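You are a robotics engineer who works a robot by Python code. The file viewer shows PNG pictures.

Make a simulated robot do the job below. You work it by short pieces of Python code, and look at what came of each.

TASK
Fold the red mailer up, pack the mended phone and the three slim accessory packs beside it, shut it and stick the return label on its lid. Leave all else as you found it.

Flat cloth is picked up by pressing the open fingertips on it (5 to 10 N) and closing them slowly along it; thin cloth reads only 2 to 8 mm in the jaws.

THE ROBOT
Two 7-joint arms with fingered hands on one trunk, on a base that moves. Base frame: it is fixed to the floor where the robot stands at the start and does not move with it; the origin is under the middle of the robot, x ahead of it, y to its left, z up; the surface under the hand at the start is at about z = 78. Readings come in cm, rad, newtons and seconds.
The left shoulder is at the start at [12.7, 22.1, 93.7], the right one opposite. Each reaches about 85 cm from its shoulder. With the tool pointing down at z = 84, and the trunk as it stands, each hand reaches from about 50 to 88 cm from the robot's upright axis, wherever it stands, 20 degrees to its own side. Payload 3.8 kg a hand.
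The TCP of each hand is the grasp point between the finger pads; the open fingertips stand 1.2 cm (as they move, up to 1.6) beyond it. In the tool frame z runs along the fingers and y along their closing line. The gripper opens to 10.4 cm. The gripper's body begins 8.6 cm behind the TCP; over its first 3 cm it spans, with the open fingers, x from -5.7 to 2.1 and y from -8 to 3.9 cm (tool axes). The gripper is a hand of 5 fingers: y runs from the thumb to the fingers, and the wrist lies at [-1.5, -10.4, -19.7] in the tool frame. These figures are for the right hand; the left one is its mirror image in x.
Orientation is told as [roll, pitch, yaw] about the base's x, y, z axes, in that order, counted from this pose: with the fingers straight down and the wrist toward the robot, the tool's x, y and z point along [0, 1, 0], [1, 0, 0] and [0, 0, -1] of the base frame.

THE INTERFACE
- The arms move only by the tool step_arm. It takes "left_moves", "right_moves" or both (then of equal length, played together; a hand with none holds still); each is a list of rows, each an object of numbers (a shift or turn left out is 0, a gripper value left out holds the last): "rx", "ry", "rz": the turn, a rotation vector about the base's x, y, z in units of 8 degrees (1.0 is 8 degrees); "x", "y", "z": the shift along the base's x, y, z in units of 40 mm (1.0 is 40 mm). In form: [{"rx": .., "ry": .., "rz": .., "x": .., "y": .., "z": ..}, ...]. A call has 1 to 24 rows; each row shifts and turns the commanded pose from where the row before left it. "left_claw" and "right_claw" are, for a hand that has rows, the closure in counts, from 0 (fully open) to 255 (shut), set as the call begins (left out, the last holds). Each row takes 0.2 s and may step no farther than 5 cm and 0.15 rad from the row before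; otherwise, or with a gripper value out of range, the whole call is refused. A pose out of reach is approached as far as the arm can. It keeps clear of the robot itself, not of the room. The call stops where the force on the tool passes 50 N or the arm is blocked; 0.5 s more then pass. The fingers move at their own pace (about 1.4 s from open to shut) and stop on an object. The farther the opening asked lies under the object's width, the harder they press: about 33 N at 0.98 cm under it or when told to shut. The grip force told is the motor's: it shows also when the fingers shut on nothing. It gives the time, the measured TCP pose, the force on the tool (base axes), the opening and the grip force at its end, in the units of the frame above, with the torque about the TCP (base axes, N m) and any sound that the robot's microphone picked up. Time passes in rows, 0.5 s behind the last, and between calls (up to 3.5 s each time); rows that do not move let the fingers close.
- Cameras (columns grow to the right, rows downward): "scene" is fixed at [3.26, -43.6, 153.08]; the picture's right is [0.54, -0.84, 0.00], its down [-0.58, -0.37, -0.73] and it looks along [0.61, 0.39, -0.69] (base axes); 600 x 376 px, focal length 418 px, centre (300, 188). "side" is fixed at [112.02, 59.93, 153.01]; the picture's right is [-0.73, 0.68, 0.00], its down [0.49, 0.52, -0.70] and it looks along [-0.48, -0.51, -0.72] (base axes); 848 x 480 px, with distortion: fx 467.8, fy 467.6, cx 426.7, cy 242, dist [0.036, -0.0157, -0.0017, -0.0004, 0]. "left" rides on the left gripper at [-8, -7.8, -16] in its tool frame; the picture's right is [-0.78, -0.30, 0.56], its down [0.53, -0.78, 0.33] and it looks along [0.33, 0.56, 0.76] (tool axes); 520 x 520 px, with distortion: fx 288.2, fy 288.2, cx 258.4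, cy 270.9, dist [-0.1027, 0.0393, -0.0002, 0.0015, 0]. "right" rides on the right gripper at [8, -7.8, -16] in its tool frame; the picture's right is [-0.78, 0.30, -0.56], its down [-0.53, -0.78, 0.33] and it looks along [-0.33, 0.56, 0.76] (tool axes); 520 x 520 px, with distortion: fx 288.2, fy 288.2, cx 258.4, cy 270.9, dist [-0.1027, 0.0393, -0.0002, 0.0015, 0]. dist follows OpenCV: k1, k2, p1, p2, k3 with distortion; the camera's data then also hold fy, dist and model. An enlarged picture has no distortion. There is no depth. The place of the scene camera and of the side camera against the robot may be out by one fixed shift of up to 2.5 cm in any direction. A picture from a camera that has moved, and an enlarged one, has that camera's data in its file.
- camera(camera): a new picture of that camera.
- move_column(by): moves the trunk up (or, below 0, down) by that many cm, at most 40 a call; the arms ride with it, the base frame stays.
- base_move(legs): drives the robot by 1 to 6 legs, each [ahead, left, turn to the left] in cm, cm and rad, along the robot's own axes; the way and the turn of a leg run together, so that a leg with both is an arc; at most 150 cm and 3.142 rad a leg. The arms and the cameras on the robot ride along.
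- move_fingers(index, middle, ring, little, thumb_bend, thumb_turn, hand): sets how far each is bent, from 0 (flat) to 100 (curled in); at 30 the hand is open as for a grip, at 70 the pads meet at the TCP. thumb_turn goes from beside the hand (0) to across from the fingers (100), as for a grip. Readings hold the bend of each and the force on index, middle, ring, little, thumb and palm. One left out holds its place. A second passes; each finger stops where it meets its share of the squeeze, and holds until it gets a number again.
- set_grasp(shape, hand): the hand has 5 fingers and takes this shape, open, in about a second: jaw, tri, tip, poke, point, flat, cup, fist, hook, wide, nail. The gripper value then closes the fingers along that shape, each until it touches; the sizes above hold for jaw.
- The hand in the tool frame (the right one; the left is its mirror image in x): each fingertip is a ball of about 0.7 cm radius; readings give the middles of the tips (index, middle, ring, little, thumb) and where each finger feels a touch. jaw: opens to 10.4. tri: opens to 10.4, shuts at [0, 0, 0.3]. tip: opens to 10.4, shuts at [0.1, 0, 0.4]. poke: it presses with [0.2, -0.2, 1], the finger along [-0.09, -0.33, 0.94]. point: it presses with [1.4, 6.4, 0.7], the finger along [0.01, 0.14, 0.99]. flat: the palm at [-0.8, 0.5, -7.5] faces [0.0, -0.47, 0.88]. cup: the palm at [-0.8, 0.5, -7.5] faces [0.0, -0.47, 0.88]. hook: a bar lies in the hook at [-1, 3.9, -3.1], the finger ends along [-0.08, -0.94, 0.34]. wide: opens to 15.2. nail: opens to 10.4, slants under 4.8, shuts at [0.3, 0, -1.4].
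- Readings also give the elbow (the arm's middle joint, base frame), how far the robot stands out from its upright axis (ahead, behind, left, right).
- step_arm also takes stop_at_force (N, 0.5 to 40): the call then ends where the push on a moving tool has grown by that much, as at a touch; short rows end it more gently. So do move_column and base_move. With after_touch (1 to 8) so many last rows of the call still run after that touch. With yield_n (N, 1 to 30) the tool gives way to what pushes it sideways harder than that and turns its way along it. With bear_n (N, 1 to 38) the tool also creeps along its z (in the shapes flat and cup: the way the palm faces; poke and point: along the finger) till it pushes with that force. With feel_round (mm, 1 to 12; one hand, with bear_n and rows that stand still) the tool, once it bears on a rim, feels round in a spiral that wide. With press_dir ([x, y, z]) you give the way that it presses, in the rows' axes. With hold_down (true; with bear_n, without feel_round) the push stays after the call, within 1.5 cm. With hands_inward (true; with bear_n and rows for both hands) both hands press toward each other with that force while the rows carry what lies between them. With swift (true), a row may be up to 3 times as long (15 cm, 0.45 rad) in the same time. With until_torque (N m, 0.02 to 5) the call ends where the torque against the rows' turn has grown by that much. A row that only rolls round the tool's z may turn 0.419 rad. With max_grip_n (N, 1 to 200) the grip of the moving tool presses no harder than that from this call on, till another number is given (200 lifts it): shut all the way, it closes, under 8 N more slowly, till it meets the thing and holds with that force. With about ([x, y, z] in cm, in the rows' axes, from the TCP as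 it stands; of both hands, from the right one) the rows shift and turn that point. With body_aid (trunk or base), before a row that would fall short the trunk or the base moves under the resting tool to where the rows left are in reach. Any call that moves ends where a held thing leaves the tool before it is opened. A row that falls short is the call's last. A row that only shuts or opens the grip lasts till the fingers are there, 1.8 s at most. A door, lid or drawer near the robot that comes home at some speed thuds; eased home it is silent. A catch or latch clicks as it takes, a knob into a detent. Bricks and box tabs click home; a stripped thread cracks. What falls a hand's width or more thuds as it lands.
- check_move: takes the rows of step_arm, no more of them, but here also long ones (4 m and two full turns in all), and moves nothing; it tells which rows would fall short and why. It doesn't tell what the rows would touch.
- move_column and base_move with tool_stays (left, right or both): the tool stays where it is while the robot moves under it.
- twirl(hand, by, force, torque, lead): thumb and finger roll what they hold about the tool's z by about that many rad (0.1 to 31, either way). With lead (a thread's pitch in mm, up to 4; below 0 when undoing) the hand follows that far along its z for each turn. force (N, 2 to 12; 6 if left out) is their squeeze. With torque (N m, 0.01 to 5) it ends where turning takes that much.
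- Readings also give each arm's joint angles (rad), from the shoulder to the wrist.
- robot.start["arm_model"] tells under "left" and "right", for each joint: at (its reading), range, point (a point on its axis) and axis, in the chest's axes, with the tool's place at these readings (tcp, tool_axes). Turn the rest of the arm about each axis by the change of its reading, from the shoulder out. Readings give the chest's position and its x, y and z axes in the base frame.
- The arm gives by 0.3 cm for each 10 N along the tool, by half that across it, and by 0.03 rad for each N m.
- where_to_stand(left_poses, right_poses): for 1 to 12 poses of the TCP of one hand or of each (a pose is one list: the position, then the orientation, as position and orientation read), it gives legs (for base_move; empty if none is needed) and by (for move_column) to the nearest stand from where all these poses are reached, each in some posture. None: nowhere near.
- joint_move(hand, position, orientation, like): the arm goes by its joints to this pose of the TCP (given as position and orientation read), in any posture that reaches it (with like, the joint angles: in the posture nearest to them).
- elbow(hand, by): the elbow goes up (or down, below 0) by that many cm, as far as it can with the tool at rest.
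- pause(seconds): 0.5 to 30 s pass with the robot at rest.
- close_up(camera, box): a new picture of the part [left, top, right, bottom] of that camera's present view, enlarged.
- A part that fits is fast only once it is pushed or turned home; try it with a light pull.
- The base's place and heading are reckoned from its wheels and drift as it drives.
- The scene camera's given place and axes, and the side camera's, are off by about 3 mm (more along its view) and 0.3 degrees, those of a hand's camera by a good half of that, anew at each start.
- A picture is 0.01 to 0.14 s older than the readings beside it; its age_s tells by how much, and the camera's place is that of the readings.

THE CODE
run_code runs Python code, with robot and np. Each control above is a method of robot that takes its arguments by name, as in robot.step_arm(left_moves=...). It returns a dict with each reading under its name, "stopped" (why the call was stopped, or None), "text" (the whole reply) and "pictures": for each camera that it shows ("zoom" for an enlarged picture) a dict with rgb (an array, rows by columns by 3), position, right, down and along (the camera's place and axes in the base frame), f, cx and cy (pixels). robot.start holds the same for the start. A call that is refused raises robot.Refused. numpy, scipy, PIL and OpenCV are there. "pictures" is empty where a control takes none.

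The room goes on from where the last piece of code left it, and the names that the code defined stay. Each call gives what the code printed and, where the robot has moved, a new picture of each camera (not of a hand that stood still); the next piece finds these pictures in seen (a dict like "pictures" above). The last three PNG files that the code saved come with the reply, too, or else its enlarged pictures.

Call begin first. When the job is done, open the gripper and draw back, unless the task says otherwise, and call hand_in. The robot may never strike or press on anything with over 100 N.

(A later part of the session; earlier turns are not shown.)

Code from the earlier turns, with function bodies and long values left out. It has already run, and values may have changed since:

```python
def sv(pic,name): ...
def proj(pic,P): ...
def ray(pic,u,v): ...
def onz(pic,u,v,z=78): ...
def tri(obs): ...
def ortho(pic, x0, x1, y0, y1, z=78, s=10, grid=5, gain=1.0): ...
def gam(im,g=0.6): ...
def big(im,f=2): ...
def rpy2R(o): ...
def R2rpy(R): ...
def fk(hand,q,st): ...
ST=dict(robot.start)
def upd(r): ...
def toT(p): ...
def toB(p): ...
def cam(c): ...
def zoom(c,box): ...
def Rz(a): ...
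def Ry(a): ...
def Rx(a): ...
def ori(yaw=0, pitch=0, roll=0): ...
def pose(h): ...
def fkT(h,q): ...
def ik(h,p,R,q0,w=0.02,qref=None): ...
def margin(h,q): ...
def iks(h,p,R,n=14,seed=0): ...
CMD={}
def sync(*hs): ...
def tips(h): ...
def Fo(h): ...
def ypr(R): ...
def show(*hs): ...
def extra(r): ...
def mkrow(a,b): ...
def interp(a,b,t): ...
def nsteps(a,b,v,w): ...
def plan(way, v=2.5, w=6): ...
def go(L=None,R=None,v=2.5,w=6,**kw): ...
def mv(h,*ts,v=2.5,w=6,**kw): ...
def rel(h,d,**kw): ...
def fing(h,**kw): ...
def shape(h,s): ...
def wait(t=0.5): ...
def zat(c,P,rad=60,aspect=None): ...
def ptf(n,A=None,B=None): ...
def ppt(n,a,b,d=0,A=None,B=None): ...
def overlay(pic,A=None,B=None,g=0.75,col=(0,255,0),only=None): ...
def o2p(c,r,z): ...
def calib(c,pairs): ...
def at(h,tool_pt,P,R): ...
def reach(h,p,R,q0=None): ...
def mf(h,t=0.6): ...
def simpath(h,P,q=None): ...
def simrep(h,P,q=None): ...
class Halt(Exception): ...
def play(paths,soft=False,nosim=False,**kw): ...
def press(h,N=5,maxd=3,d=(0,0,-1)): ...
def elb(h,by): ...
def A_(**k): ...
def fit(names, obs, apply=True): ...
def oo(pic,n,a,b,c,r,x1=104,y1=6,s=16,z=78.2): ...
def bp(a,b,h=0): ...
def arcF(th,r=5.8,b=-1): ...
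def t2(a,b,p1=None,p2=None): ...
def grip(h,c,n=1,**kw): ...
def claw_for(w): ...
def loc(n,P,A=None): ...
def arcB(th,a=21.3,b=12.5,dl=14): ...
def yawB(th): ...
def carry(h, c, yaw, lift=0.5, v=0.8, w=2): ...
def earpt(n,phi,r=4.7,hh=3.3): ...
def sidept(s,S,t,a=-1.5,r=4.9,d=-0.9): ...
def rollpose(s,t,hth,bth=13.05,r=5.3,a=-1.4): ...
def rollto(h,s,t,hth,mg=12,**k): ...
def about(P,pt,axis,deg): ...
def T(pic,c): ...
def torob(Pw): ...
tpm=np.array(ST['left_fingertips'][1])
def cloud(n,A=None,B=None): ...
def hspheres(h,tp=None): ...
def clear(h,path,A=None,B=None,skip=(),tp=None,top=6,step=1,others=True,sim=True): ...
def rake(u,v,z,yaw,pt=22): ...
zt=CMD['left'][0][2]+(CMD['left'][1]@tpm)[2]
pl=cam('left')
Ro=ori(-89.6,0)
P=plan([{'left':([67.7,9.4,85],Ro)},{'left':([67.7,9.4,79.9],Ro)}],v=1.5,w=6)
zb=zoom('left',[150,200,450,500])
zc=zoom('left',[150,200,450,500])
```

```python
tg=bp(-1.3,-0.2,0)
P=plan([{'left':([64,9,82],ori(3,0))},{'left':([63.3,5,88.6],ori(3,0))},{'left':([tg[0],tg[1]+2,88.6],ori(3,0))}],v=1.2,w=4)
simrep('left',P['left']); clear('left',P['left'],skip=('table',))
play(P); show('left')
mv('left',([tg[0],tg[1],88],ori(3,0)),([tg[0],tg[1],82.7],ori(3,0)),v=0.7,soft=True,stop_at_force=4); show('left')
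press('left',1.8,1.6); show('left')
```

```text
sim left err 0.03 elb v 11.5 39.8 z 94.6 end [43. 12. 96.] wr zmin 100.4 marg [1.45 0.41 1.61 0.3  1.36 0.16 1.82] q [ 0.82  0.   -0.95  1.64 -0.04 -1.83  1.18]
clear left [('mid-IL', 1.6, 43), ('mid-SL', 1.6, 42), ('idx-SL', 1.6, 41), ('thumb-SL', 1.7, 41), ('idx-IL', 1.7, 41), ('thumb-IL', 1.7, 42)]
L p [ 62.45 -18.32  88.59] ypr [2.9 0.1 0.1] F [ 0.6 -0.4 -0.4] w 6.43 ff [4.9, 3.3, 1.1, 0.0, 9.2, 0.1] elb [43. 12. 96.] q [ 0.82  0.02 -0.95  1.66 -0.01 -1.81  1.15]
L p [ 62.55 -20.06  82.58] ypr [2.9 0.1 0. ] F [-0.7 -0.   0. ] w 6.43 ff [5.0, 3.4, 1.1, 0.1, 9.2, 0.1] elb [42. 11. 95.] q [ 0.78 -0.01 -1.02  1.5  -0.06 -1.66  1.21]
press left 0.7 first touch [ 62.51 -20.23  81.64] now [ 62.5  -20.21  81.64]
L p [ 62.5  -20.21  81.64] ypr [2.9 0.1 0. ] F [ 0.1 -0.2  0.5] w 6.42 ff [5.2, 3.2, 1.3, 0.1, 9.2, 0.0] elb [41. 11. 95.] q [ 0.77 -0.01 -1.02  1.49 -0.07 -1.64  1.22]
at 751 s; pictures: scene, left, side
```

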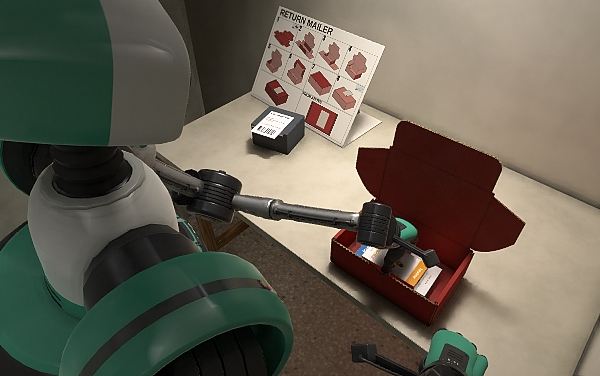

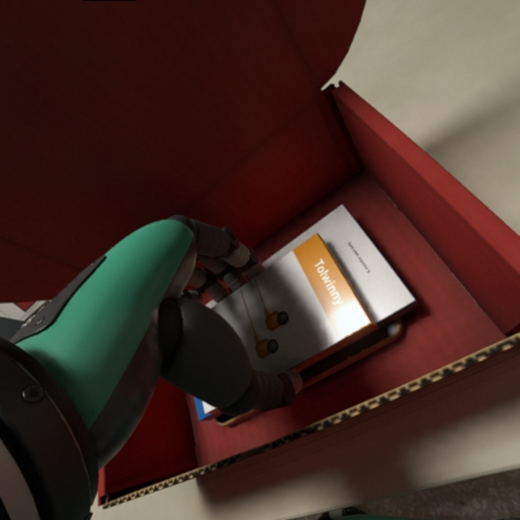

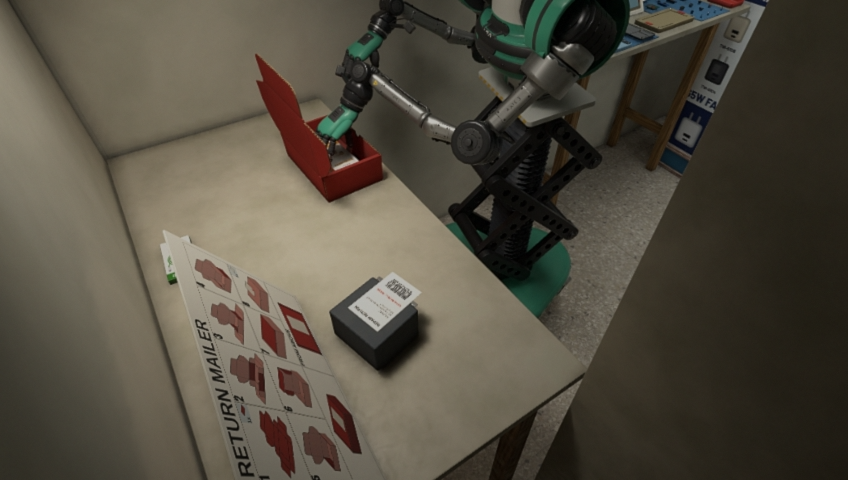

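```python
rel('left',[0.5,0,0.1],v=0.3)
grip('left',claw_for(8.2),n=4); show('left')
rel('left',[0,0,9.5],v=1.5); sync('left')
pl=cam('left'); sv(overlay(pl),'a.png')
mv('left',([61.5,-10,92],ori(0,0)),([62,13,90],ori(-10,5)),v=3)
grip('left',0,n=1,max_grip_n=200)
shape('left','flat'); wait(0.8)
fing('left',index=40,middle=40,ring=40,little=40); wait(0.6)
show('left','right'); print(ST['left_fingertips'])
sv(zoom('scene',[320,150,500,330])['rgb'],'b.png')
```

```text
L p [ 63.15 -20.15  81.76] ypr [2.9 0.1 0. ] F [ 1.   0.1 -0.3] w 8.15 ff [0.0, 0.0, 0.0, 0.0, 0.0, 0.0] elb [41. 11. 96.] q [ 0.78 -0.02 -1.01  1.47 -0.06 -1.63  1.21]
L p [61.66 13.24 90.06] ypr [-9.9  5.1  0.1] F [-0.2  0.6 -0.1] w 4.7 ff [0.1, 0.1, 0.1, 0.0, 0.0, 0.1] elb [ 32.  44. 108.] q [ 0.18  1.28 -0.33  2.4   0.58 -1.18  1.02]
R p [ 44.05 -38.36  88.18] ypr [10.   7.7  0.1] F [-0.7  0.2 -0.7] w 3.2 ff [0.1, 0.1, 0.0, 0.0, 0.1, 0.0] elb [  3. -35.  92.] q [-0.34  0.35  0.47  2.46  0.85 -1.35 -0.33]
[[-0.64, 4.53, 0.47], [1.13, 4.74, 0.44], [2.75, 4.68, 0.02], [4.65, 4.52, -1.29], [-4.01, 5.71, -4.75]]
at 767 s; pictures: scene, left, side, a.png, b.png
```

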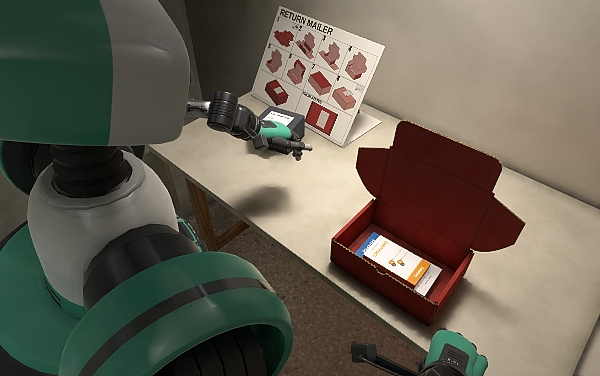

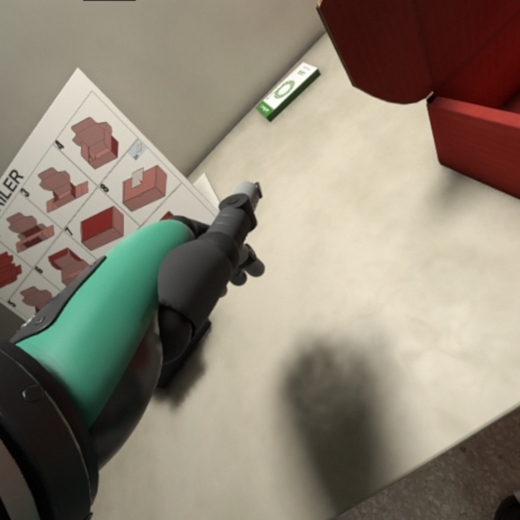

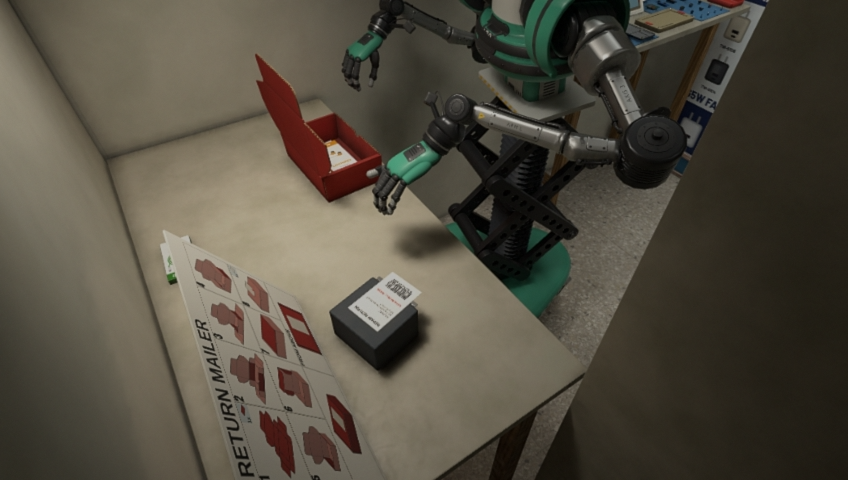

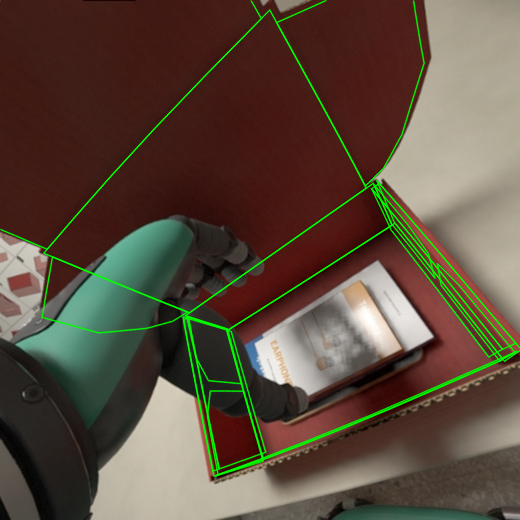

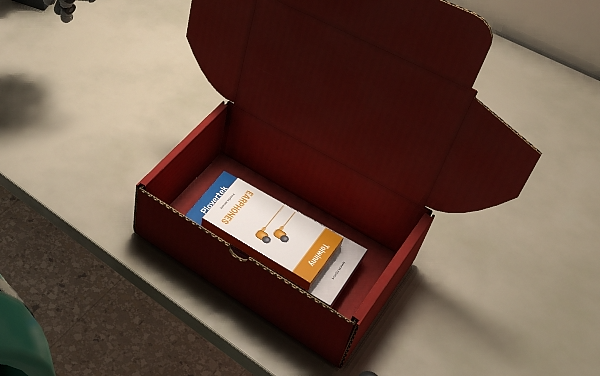

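```python
c0=ST['clock']
r=robot.base_move(legs=[[13.7,2.86,0]]); upd(r); print(r['stopped'], r['clock']-c0, r['robot x, y, heading'])
sync('left','right'); show('left','right')
pl=cam('left'); sv(ortho(pl,80,115,-20,15,z=79.4,s=20,grid=2.5),'b.png'); sv(overlay(pl),'a.png')
```

```text
None 2.0 [27.01, -7.69, -0.383]
L p [75.35 13.51 89.94] ypr [-9.7  5.1 -0.1] F [-0.7 -0.3 -0.2] w 4.7 ff [0.1, 0.0, 0.0, 0.0, 0.2, 0.0] elb [ 46.  45. 109.] q [ 0.18  1.28 -0.33  2.4   0.58 -1.18  1.02]
R p [ 57.82 -38.01  88.06] ypr [10.1  7.6  0.1] F [-0.3 -0.9  0.1] w 3.2 ff [0.0, 0.0, 0.0, 0.1, 0.1, 0.0] elb [ 16. -35.  92.] q [-0.34  0.35  0.47  2.46  0.85 -1.35 -0.33]
at 769 s; pictures: scene, right, left, side, b.png, a.png
```

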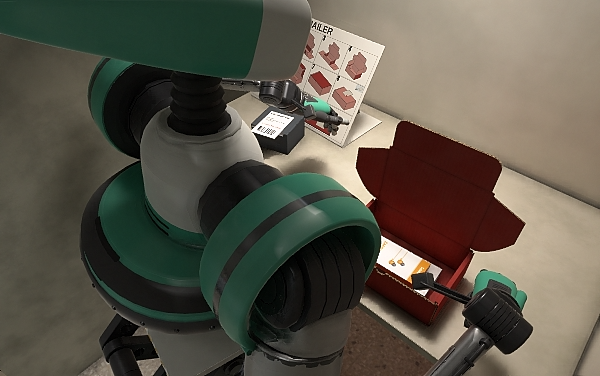

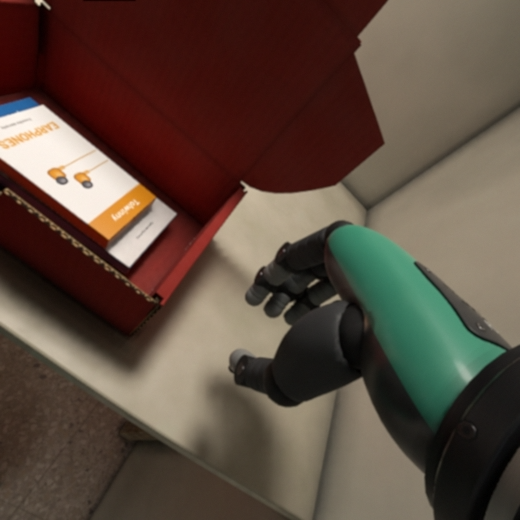

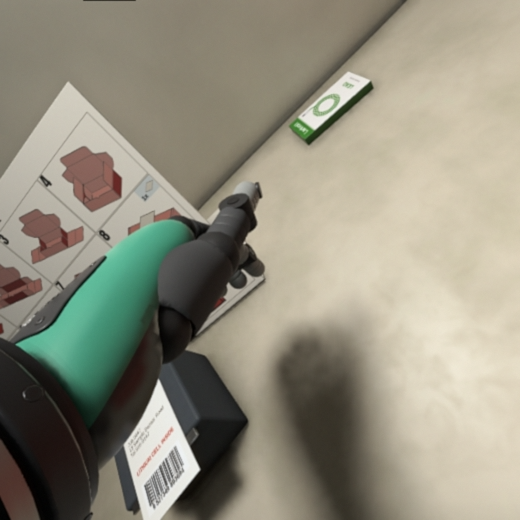

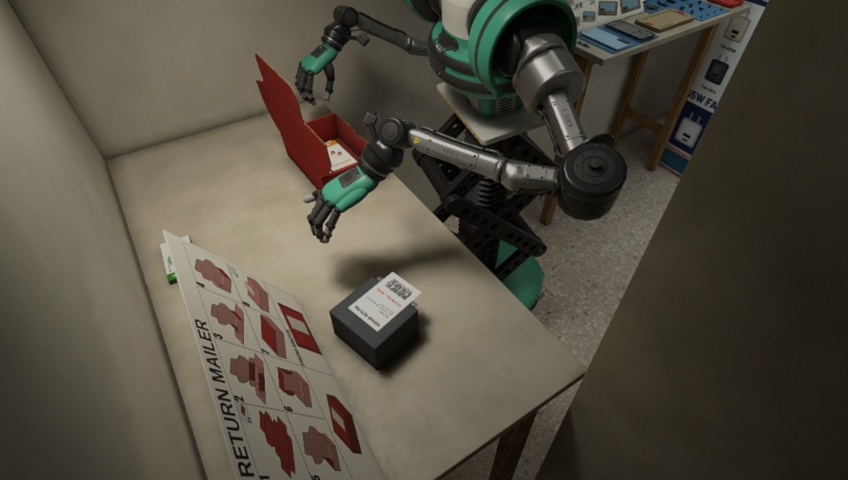

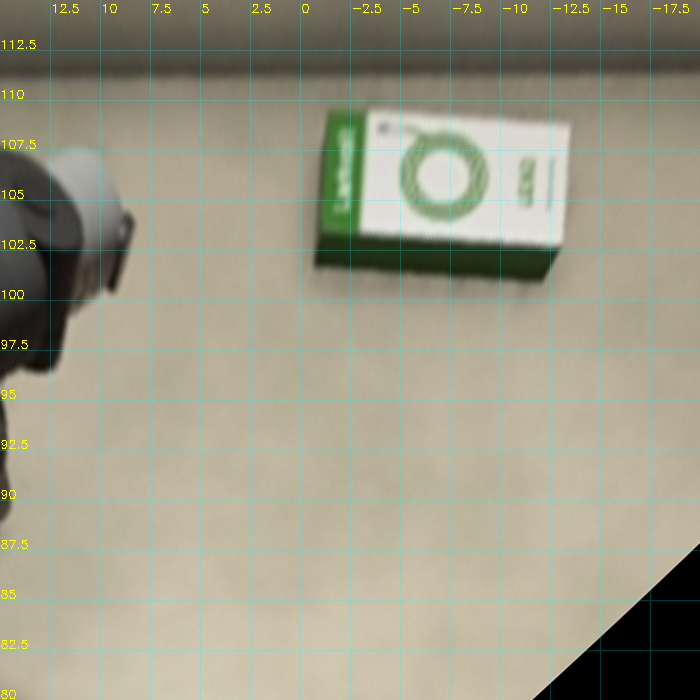

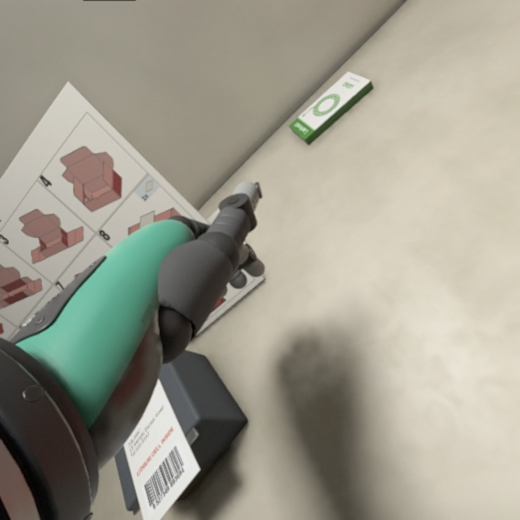

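```python
W2=[{'left':rake(96,2,84,-12)},{'left':rake(110.6,-7.8,81.8,-12)},{'left':rake(110.6,-7.8,79.0,-12)},
    {'left':rake(108.5,-7.8,79.0,-12)},{'left':rake(104,-6.0,79.0,-30)},{'left':rake(87,6,79,-34)},{'left':rake(76,11,79,-20)}]
P=plan(W2,v=1.5,w=4); simrep('left',P['left']); clear('left',P['left'],skip=('idx','mid','ring','lit'))
```

```text
sim left err 32.73 elb v 6.0 43.3 z 95.5 end [ 63.  15. 105.] wr zmin 88.9 marg [1.38 0.24 1.48 0.02 0.82 0.78 1.85] q [ 1.19  0.17 -1.08  0.05  2.04 -0.69 -1.15]
clear left [('cam-dL', -0.2, 9), ('fore2-dL', 1.4, 30), ('camarm-dL', 3.3, 12), ('fore3-dL', 3.6, 30), ('heel-table', 3.8, 28), ('cam-lid', 3.9, 13)]
at 769 s; pictures: none, as the robot has not moved
```

```python
print(ST['chest position'], r.get('chest position'), [k for k in r.keys()])
print(fkT('left',np.array(ST['left_joint angles']))[0], pose('left')[0])
```

```text
[27.43, -7.83, 117.92] [27.43, -7.83, 117.92] ['stopped', 'text', 'clock', 'left_position', 'left_orientation', 'left_ft_force', 'left_torque', 'left_gripper_width', 'left_gripper_force', 'left_shape', 'left_bend', 'left_finger forces', 'left_fingertips', 'left_joint angles', 'left_elbow', 'right_position', 'right_orientation', 'right_ft_force', 'right_torque', 'right_gripper_width', 'right_gripper_force', 'right_shape', 'right_bend', 'right_finger forces', 'right_fingertips', 'right_joint angles', 'right_elbow', 'trunk travel left (down, up)', 'robot x, y, heading', 'stands out', 'chest position', 'chest axes', 'stops so far', 'pictures']
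[75.25 13.51 89.99] [75.35 13.51 89.94]
at 769 s; pictures: none, as the robot has not moved
```

```python
so=simpath('left',P['left'])
for i,o in enumerate(so):
    if i%2==0: print(i,np.round(P['left'][i][0],1),np.round(o[0],2),np.round(o[1]),round(float(o[3]),2))
for yw,pt in ((-12,22),(-12,26),(-20,26),(-20,30)):
    reach('left',*rake(110.6,-7.8,79,yw,pt)); reach('left',*rake(110.6,-7.8,81,yw,pt))
```

```text
0 [76.4 12.7 89.4] [ 0.23  1.18 -0.38  2.36  0.49 -1.23  1.02] [ 46.  43. 106.] 0.0
2 [78.6 11.1 88.5] [ 0.3   1.07 -0.46  2.29  0.4  -1.23  0.98] [ 47.  41. 103.] 0.0
4 [80.7  9.6 87.5] [ 0.35  0.97 -0.52  2.21  0.31 -1.2   0.95] [ 48.  40. 101.] 0.0
6 [82.8  8.  86.5] [ 0.4   0.89 -0.57  2.13  0.24 -1.16  0.94] [49. 38. 99.] 0.0
8 [85.   6.4 85.5] [ 0.44  0.81 -0.62  2.03  0.17 -1.11  0.93] [49. 36. 98.] 0.0
10 [87.1  4.8 84.5] [ 0.47  0.74 -0.65  1.94  0.1  -1.05  0.92] [50. 34. 97.] 0.0
12 [89.3  3.2 83.6] [ 0.51  0.66 -0.68  1.83  0.03 -0.99  0.93] [51. 32. 96.] 0.0
14 [91.4  1.6 82.6] [ 0.55  0.59 -0.7   1.72 -0.04 -0.92  0.94] [52. 30. 95.] 0.0
16 [93.9  0.  82.2] [ 0.62  0.51 -0.73  1.59 -0.04 -0.89  0.92] [54. 28. 96.] 0.0
18 [96.3 -1.6 81.8] [ 0.7   0.44 -0.74  1.45 -0.04 -0.85  0.9 ] [55. 25. 96.] 0.0
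20 [98.7 -3.3 81.5] [ 0.77  0.36 -0.76  1.29 -0.04 -0.79  0.89] [57. 22. 97.] 0.0
22 [101.2  -4.9  81.1] [ 0.86  0.27 -0.77  1.11 -0.05 -0.73  0.88] [58. 20. 98.] 0.0
24 [103.6  -6.5  80.7] [ 0.95  0.17 -0.78  0.88 -0.06 -0.64  0.87] [ 60.  16. 100.] 0.0
26 [106.   -8.2  80.4] [ 1.1   0.02 -0.79  0.52 -0.08 -0.49  0.89] [ 61.  12. 103.] 0.02
28 [106.   -8.2  77.6] [ 1.23 -0.15 -0.8   0.05 -0.25 -0.24  1.08] [ 61.   6. 107.] 0.42
30 [103.9  -8.2  77.6] [ 1.22 -0.17 -0.82  0.05 -0.28 -0.26  1.13] [ 61.   6. 107.] 1.33
32 [102.2  -6.9  77.6] [ 1.21 -0.14  0.12  0.05 -0.45 -0.14  0.3 ] [ 62.   9. 107.] 3.3
34 [100.4  -5.6  77.6] [ 1.2  -0.1   0.52  0.05  0.29 -0.21 -0.9 ] [ 63.  11. 106.] 4.84
36 [98.3 -4.  77.6] [ 1.19 -0.04  0.19  0.05  0.85 -0.31 -1.15] [ 63.  12. 106.] 6.59
38 [95.9 -2.3 77.6] [ 1.19 -0.01 -0.    0.05  1.04 -0.37 -1.15] [ 63.  13. 106.] 8.88
40 [93.5 -0.5 77.6] [ 1.19  0.03 -0.01  0.05  1.04 -0.45 -1.15] [ 63.  13. 106.] 11.12
42 [91.1  1.2 77.6] [ 1.19  0.06 -0.01  0.05  1.04 -0.53 -1.15] [ 63.  15. 106.] 13.29
44 [88.7  3.  77.6] [ 1.19  0.1  -0.01  0.05  1.04 -0.62 -1.15] [ 64.  16. 106.] 15.39
46 [86.2  4.7 77.6] [ 1.19  0.17 -1.    0.05  2.04 -0.69 -1.15] [ 63.  15. 105.] 17.37
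48 [83.8  6.5 77.6] [ 1.19  0.17 -1.03  0.05  2.04 -0.69 -1.15] [ 63.  15. 105.] 19.37
50 [81.2  7.9 77.6] [ 1.19  0.17 -1.05  0.05  2.04 -0.69 -1.15] [ 63.  15. 105.] 21.87
52 [78.4  8.8 77.6] [ 1.19  0.17 -1.06  0.05  2.04 -0.69 -1.15] [ 63.  15. 105.] 24.85
54 [75.6  9.8 77.6] [ 1.19  0.17 -1.07  0.05  2.04 -0.69 -1.15] [ 63.  15. 105.] 27.94
56 [72.8 10.8 77.6] [ 1.19  0.17 -1.08  0.05  2.04 -0.69 -1.15] [ 63.  15. 105.] 31.12
left err 0.25 q [ 1.16 -0.12 -0.55  0.19 -0.39 -0.3   0.96] marg 0.16 elb [ 61.37   7.96 105.37] wr [89.14 -3.47 91.85]
left err 0.0 q [ 1.12 -0.   -0.81  0.45 -0.09 -0.45  0.92] marg 0.4 elb [ 61.39  10.84 103.49] wr [89.36 -3.57 93.78]
left err 0.16 q [ 1.14 -0.11 -0.71  0.2  -0.59 -0.26  1.31] marg 0.16 elb [ 61.02   8.05 104.62] wr [88.4  -3.33 90.29]
left err 0.0 q [ 1.07  0.01 -0.81  0.49 -0.28 -0.41  1.1 ] marg 0.41 elb [ 60.9   11.31 102.43] wr [88.54 -3.4  92.24]
left err 0.0 q [ 1.1  -0.01 -0.72  0.31 -0.04 -0.17  0.73] marg 0.28 elb [ 61.24  10.72 103.28] wr [89.36 -0.37 90.24]
left err 0.0 q [ 1.05  0.07 -0.76  0.54  0.04 -0.3   0.69] marg 0.48 elb [ 60.98  13.3  101.81] wr [89.37 -0.37 92.24]
left err 0.01 q [ 1.05 -0.1  -0.15  0.28 -0.48 -0.05  0.58] marg 0.24 elb [ 60.61   9.8  102.73] wr [88.67 -0.12 88.64]
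left err 0.0 q [ 1.    0.05 -0.65  0.54 -0.21 -0.22  0.82] marg 0.45 elb [ 60.22  12.96 100.78] wr [88.68 -0.12 90.64]
at 769 s; pictures: none, as the robot has not moved
```

```python
r=robot.move_column(by=-4); upd(r); print(r['stopped'],r['chest position'],r['stands out'])
sync('left','right'); show('left','right')
W2=[{'left':rake(86,12,86,-20,15)},{'left':rake(98,4,84,-20,22)},{'left':rake(110.5,-7.8,81.8,-16,24)},{'left':rake(110.5,-7.8,79.0,-16,24)},
    {'left':rake(108.5,-7.8,79.0,-16,24)},{'left':rake(104,-6.0,79.0,-30)},{'left':rake(87,6,79,-34)},{'left':rake(76,11,79,-20)}]
P=plan(W2,v=1.5,w=4); simrep('left',P['left']); clear('left',P['left'],skip=('idx','mid','ring','lit'))
```

```text
None [28.66, -8.29, 113.66] [49.9, 36.2, 56.6, 45.2]
L p [75.35 13.48 86.05] ypr [-9.7  5.3  0.1] F [0.2 0.  0.6] w 4.7 ff [0.0, 0.0, 0.0, 0.1, 0.0, 0.0] elb [ 45.  44. 101.] q [ 0.02  1.16 -0.11  2.45  0.55 -1.25  0.91]
R p [ 57.52 -38.14  84.19] ypr [10.   7.6  0.1] F [-0.2  0.3  0.4] w 3.2 ff [0.1, 0.0, 0.1, 0.0, 0.1, 0.0] elb [ 14. -39.  91.] q [-0.46  0.53  0.52  2.51  0.93 -1.21 -0.21]
sim left err 0.0 elb v 14.5 43.2 z 91.5 end [33. 41. 96.] wr zmin 91.0 marg [0.63 0.51 1.82 0.09 2.37 0.78 2.07] q [-0.52  0.86 -0.07  2.42 -0.18 -0.68  0.93]
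clear left [('heel-table', 3.4, 28), ('cam-dL', 3.5, 42), ('palm2-table', 4.7, 28), ('palm1-table', 4.7, 28), ('kn3-card', 5.0, 12), ('thumb-table', 5.4, 28)]
at 770 s; pictures: scene, right, left, side
```

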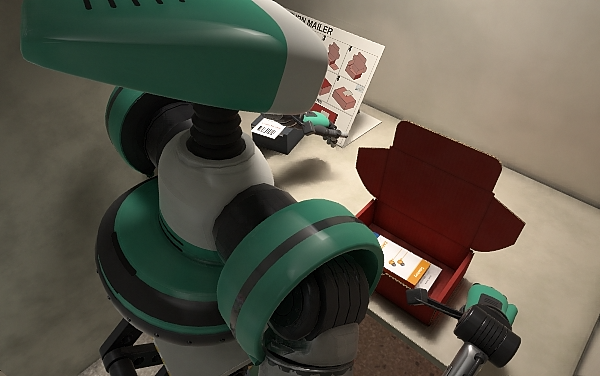

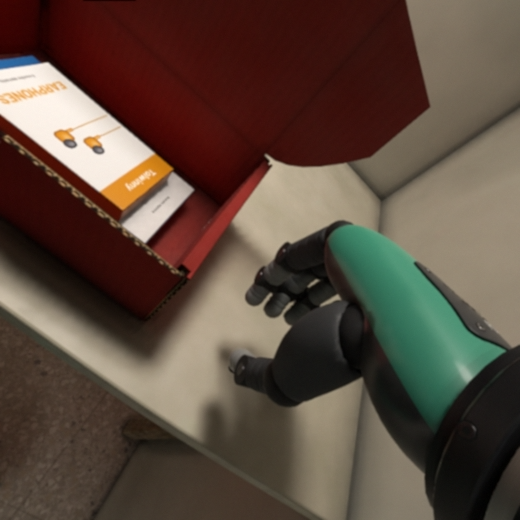

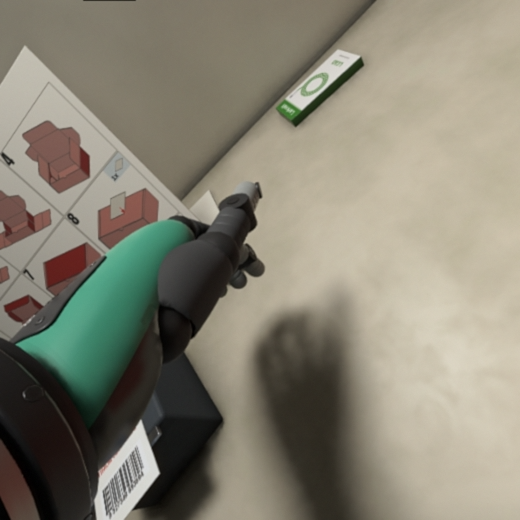

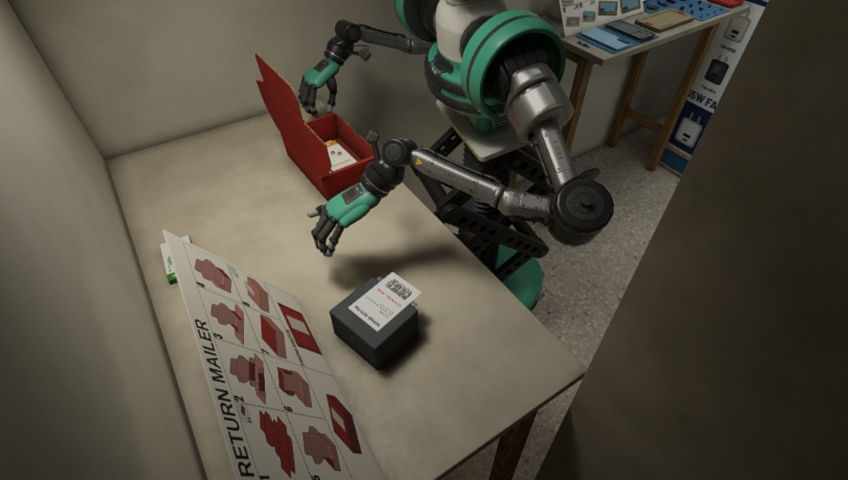

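```python
P=plan(W2[:3],v=1.8,w=4); play(P); show('left'); print(tips('left'))
pl=cam('left'); sv(ortho(pl,90,115,-20,5,z=79.4,s=28,grid=2.5),'b.png')
```

```text
L p [105.96  -7.79  80.23] ypr [-16.   23.5   0. ] F [-0.3  0.1  0.6] w 4.7 ff [0.1, 0.0, 0.2, 0.0, 0.1, 0.0] elb [62. 15. 95.] q [ 1.    0.13 -0.62  0.91  0.07 -0.62  0.54]
[[110.02  -9.41  81.66]
 [110.43  -7.74  81.75]
 [110.77  -6.09  82.07]
 [110.57  -4.07  83.16]
 [108.23 -12.34  86.96]]
at 775 s; pictures: scene, left, side, b.png
```

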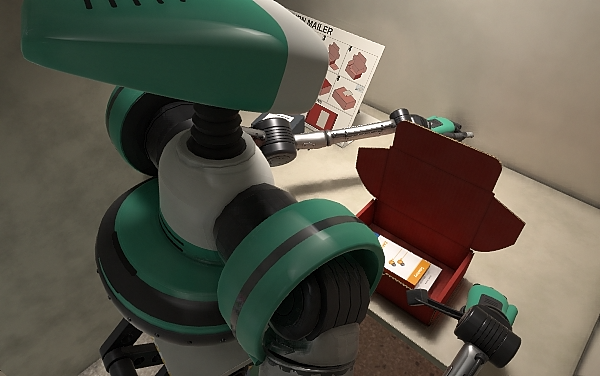

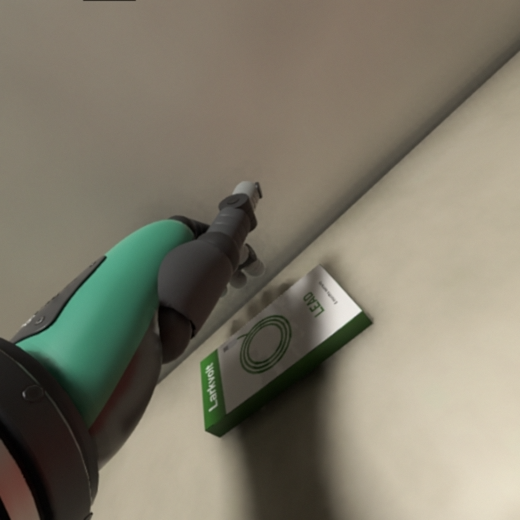

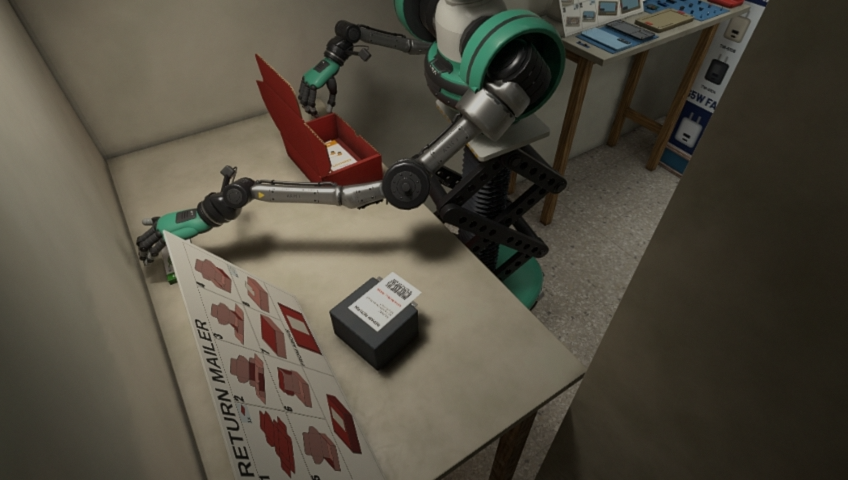

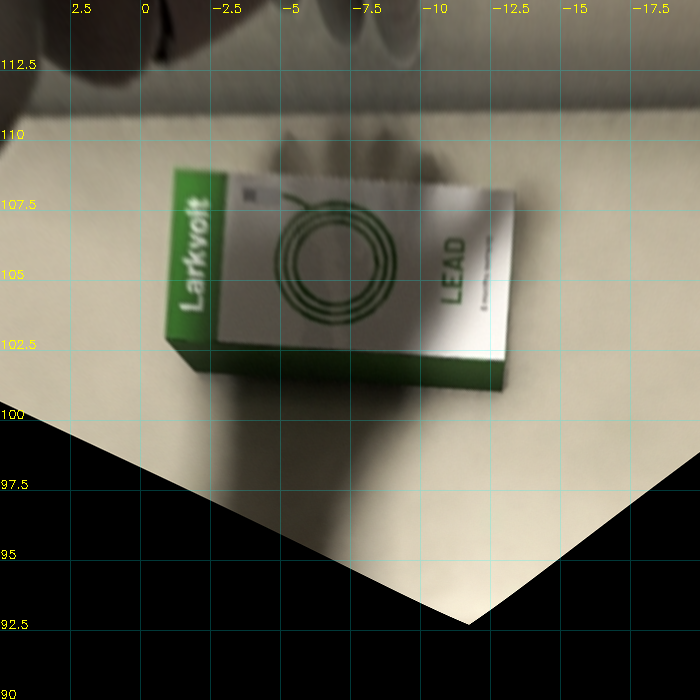

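```python
mv('left',rake(110.3,-7.5,79.6,-16,24),v=0.8)
press('left',2,1.4); rel('left',[0,0,0.25]); print(tips('left'))
zt=CMD['left'][0][2]+(CMD['left'][1]@tpm)[2]; print(zt)
P=plan([{'left':rake(108.3,-7.5,zt,-16,24)},{'left':rake(104,-5.8,zt,-30,22)},{'left':rake(97,-1.2,zt,-33,22)}],v=0.6,w=2)
play(P,soft=True,stop_at_force=8); show('left'); print(tips('left'))
pl=cam('left'); sv(ortho(pl,75,110,-15,20,z=79.4,s=20,grid=2.5),'b.png')
```

```text
press left 2.1 first touch [105.79  -7.58  77.15] now [105.83  -7.62  77.23]
[[109.89  -9.25  78.76]
 [110.25  -7.7   78.93]
 [110.64  -5.94  79.18]
 [110.42  -3.91  80.27]
 [108.08 -12.19  84.06]]
78.95343462028413
L p [92.65  0.19 77.55] ypr [-32.8  22.4   0.1] F [-0.1  0.7 -0.2] w 4.7 ff [0.2, 0.1, 0.0, 0.0, 0.0, 0.0] elb [53. 32. 92.] q [ 0.6   0.66 -0.65  1.64  0.51 -0.61  0.31]
[[96.1  -2.55 78.89]
 [97.04 -1.02 78.94]
 [97.78  0.4  79.31]
 [98.19  2.39 80.42]
 [93.62 -4.9  84.21]]
at 786 s; pictures: scene, left, side, b.png
```

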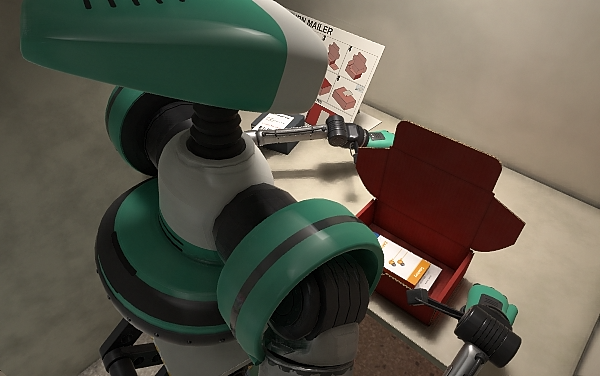

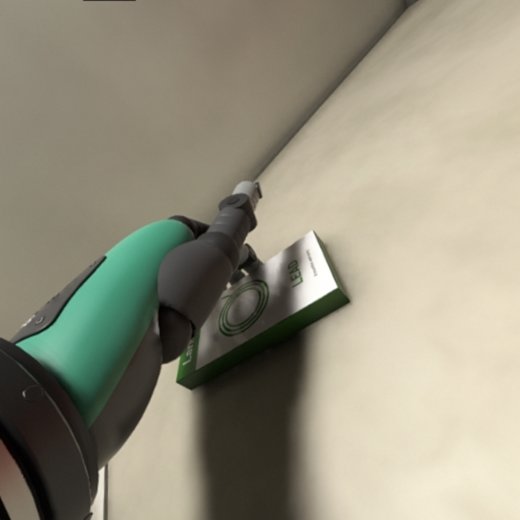

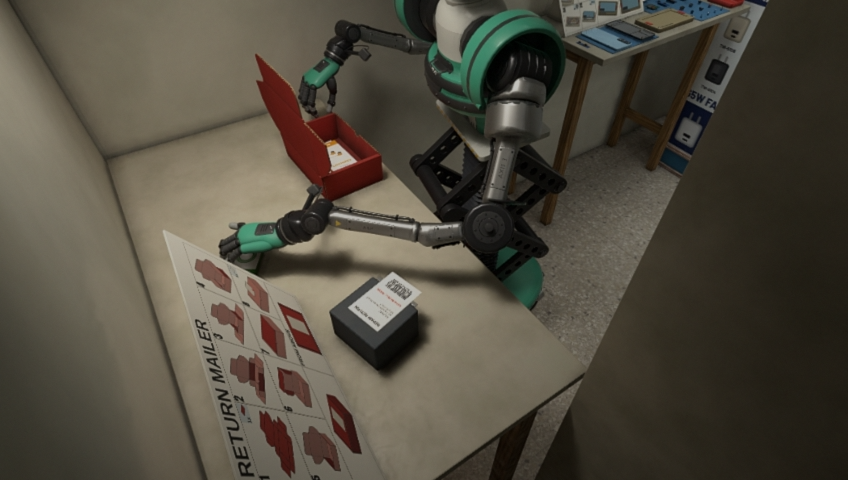

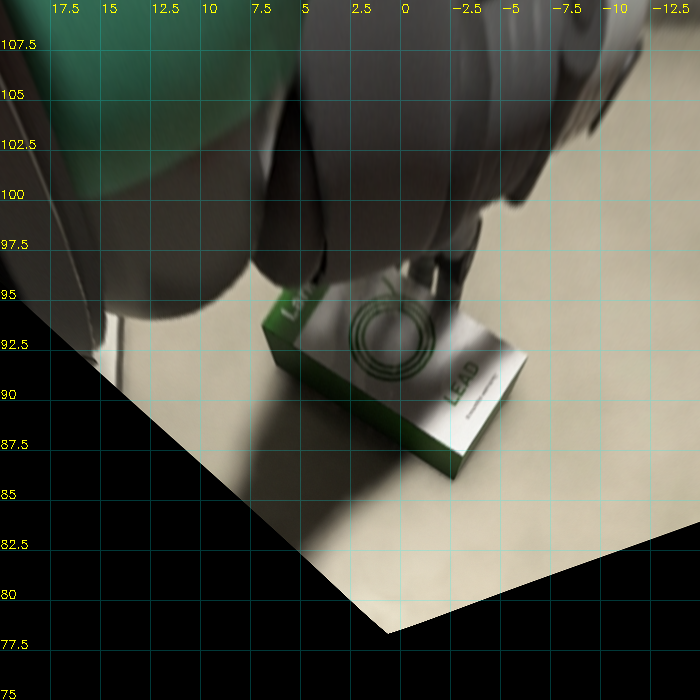

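```python
P=plan([{'left':rake(87,5.3,zt+0.05,-33,22)},{'left':rake(77,9.2,zt+0.05,-16,20)}],v=0.7,w=2)
simrep('left',P['left']); clear('left',P['left'],skip=('idx','mid','ring','lit'))
play(P,soft=True,stop_at_force=8); show('left'); print(tips('left'))
pl=cam('left'); sv(ortho(pl,55,90,-10,25,z=79.4,s=20,grid=2.5),'b.png')
rel('left',[1,0,0]); sync('left')
mv('left',rake(84,11,84,-16,15),([82,11,85],ori(-10,0)),v=2); show('left')
```

```text
sim left err 0.03 elb v 31.6 39.4 z 91.5 end [33. 38. 92.] wr zmin 91.7 marg [0.79 1.05 1.95 0.1  2.41 1.15 2.19] q [-0.36  0.71 -0.18  2.41 -0.16 -0.86  0.81]
clear left [('cam-dL', 3.4, 6), ('heel-table', 3.8, 0), ('palm2-table', 4.9, 0), ('palm1-table', 5.0, 0), ('thumb-table', 5.4, 0), ('kn1-table', 5.9, 0)]
L p [72.28  9.07 77.87] ypr [-15.8  20.2  -0.2] F [ 0.3 -0.2 -0.2] w 4.7 ff [0.1, 0.0, 0.1, 0.0, 0.1, 0.0] elb [34. 39. 93.] q [-0.36  0.76 -0.18  2.42 -0.13 -0.84  0.81]
[[76.42  7.44 79.04]
 [76.88  9.17 79.09]
 [77.2  10.75 79.45]
 [77.05 12.76 80.58]
 [74.94  4.44 84.41]]
L p [82.1  10.82 84.88] ypr [-9.6  0.1 -0.1] F [-0.4 -0.9  0.3] w 4.7 ff [0.1, 0.0, 0.1, 0.1, 0.0, 0.0] elb [50. 36. 94.] q [ 0.42  0.81 -0.32  2.14  0.54 -1.44  0.64]
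at 798 s; pictures: scene, left, side, b.png
```

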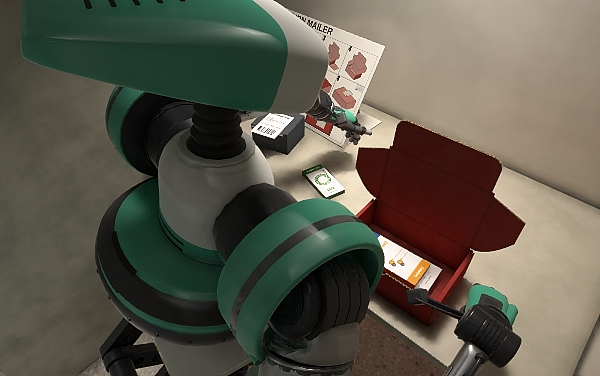

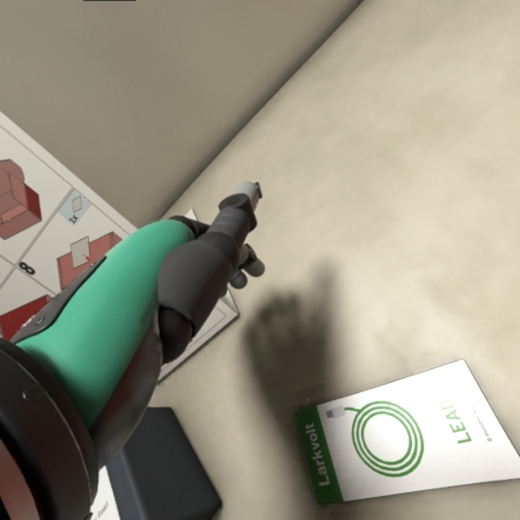

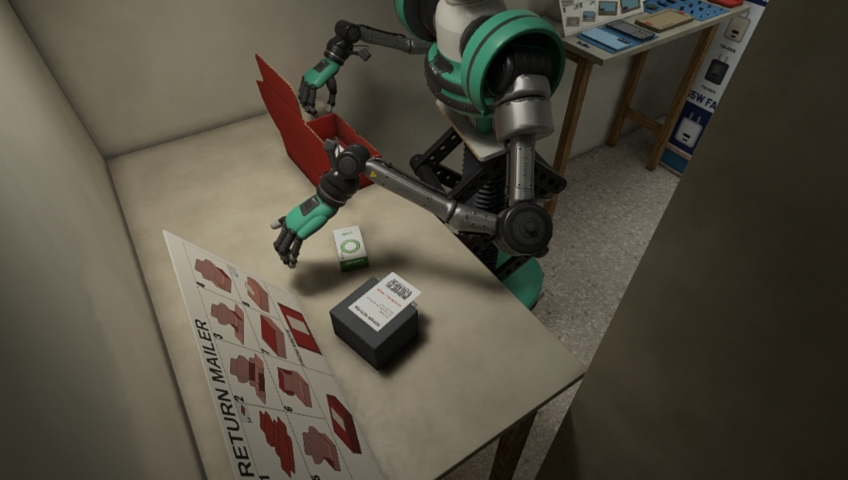

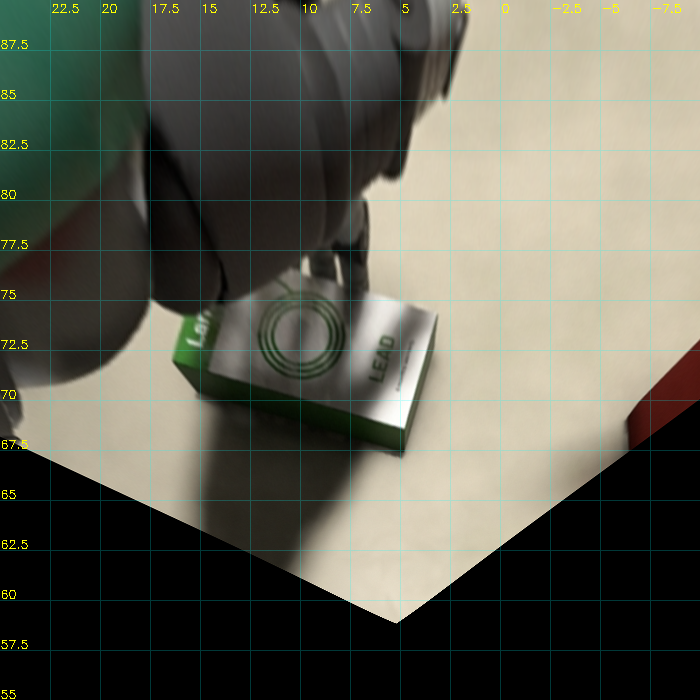

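```python
clear('left',[(CMD['left'][0]+np.array([-d,0,4]),CMD['left'][1]) for d in range(15)],sim=False)
r=robot.move_column(by=4); upd(r); print(r['stopped'])
r=robot.base_move(legs=[[-13.5,-2.8,0]]); upd(r); print(r['stopped'], r['robot x, y, heading'], r['chest position'])
sync('left','right'); shape('left','jaw'); wait(0.8); show('left','right')
pl=cam('left'); sv(ortho(pl,55,90,-10,25,z=79.4,s=20,grid=2.5),'b.png'); sv(overlay(pl),'a.png')
```

```text
clear left [('cam-dL', 6.3, 2), ('ring-card', 7.0, 0), ('lit-card', 7.2, 0), ('mid-card', 7.6, 0), ('thumb-dL', 7.8, 14), ('idx-card', 8.7, 0)]
None
None [13.63, -5.45, -0.38] [14.22, -5.49, 117.75]
L p [68.5  10.94 88.94] ypr [-9.9  0.4 -0.1] F [-1.2  0.3 -0.3] w 10.28 ff [0.1, 0.1, 0.0, 0.0, 0.0, 0.1] elb [35. 34. 97.] q [ 0.38  0.72 -0.28  2.09  0.49 -1.47  0.56]
R p [ 44.17 -38.26  88.11] ypr [9.9 7.7 0.1] F [-0.2  0.7 -0.1] w 3.2 ff [0.0, 0.0, 0.0, 0.0, 0.0, 0.1] elb [  0. -41.  97.] q [-0.5   0.63  0.48  2.47  0.93 -1.14 -0.14]
at 803 s; pictures: scene, right, left, side, b.png, a.png
```

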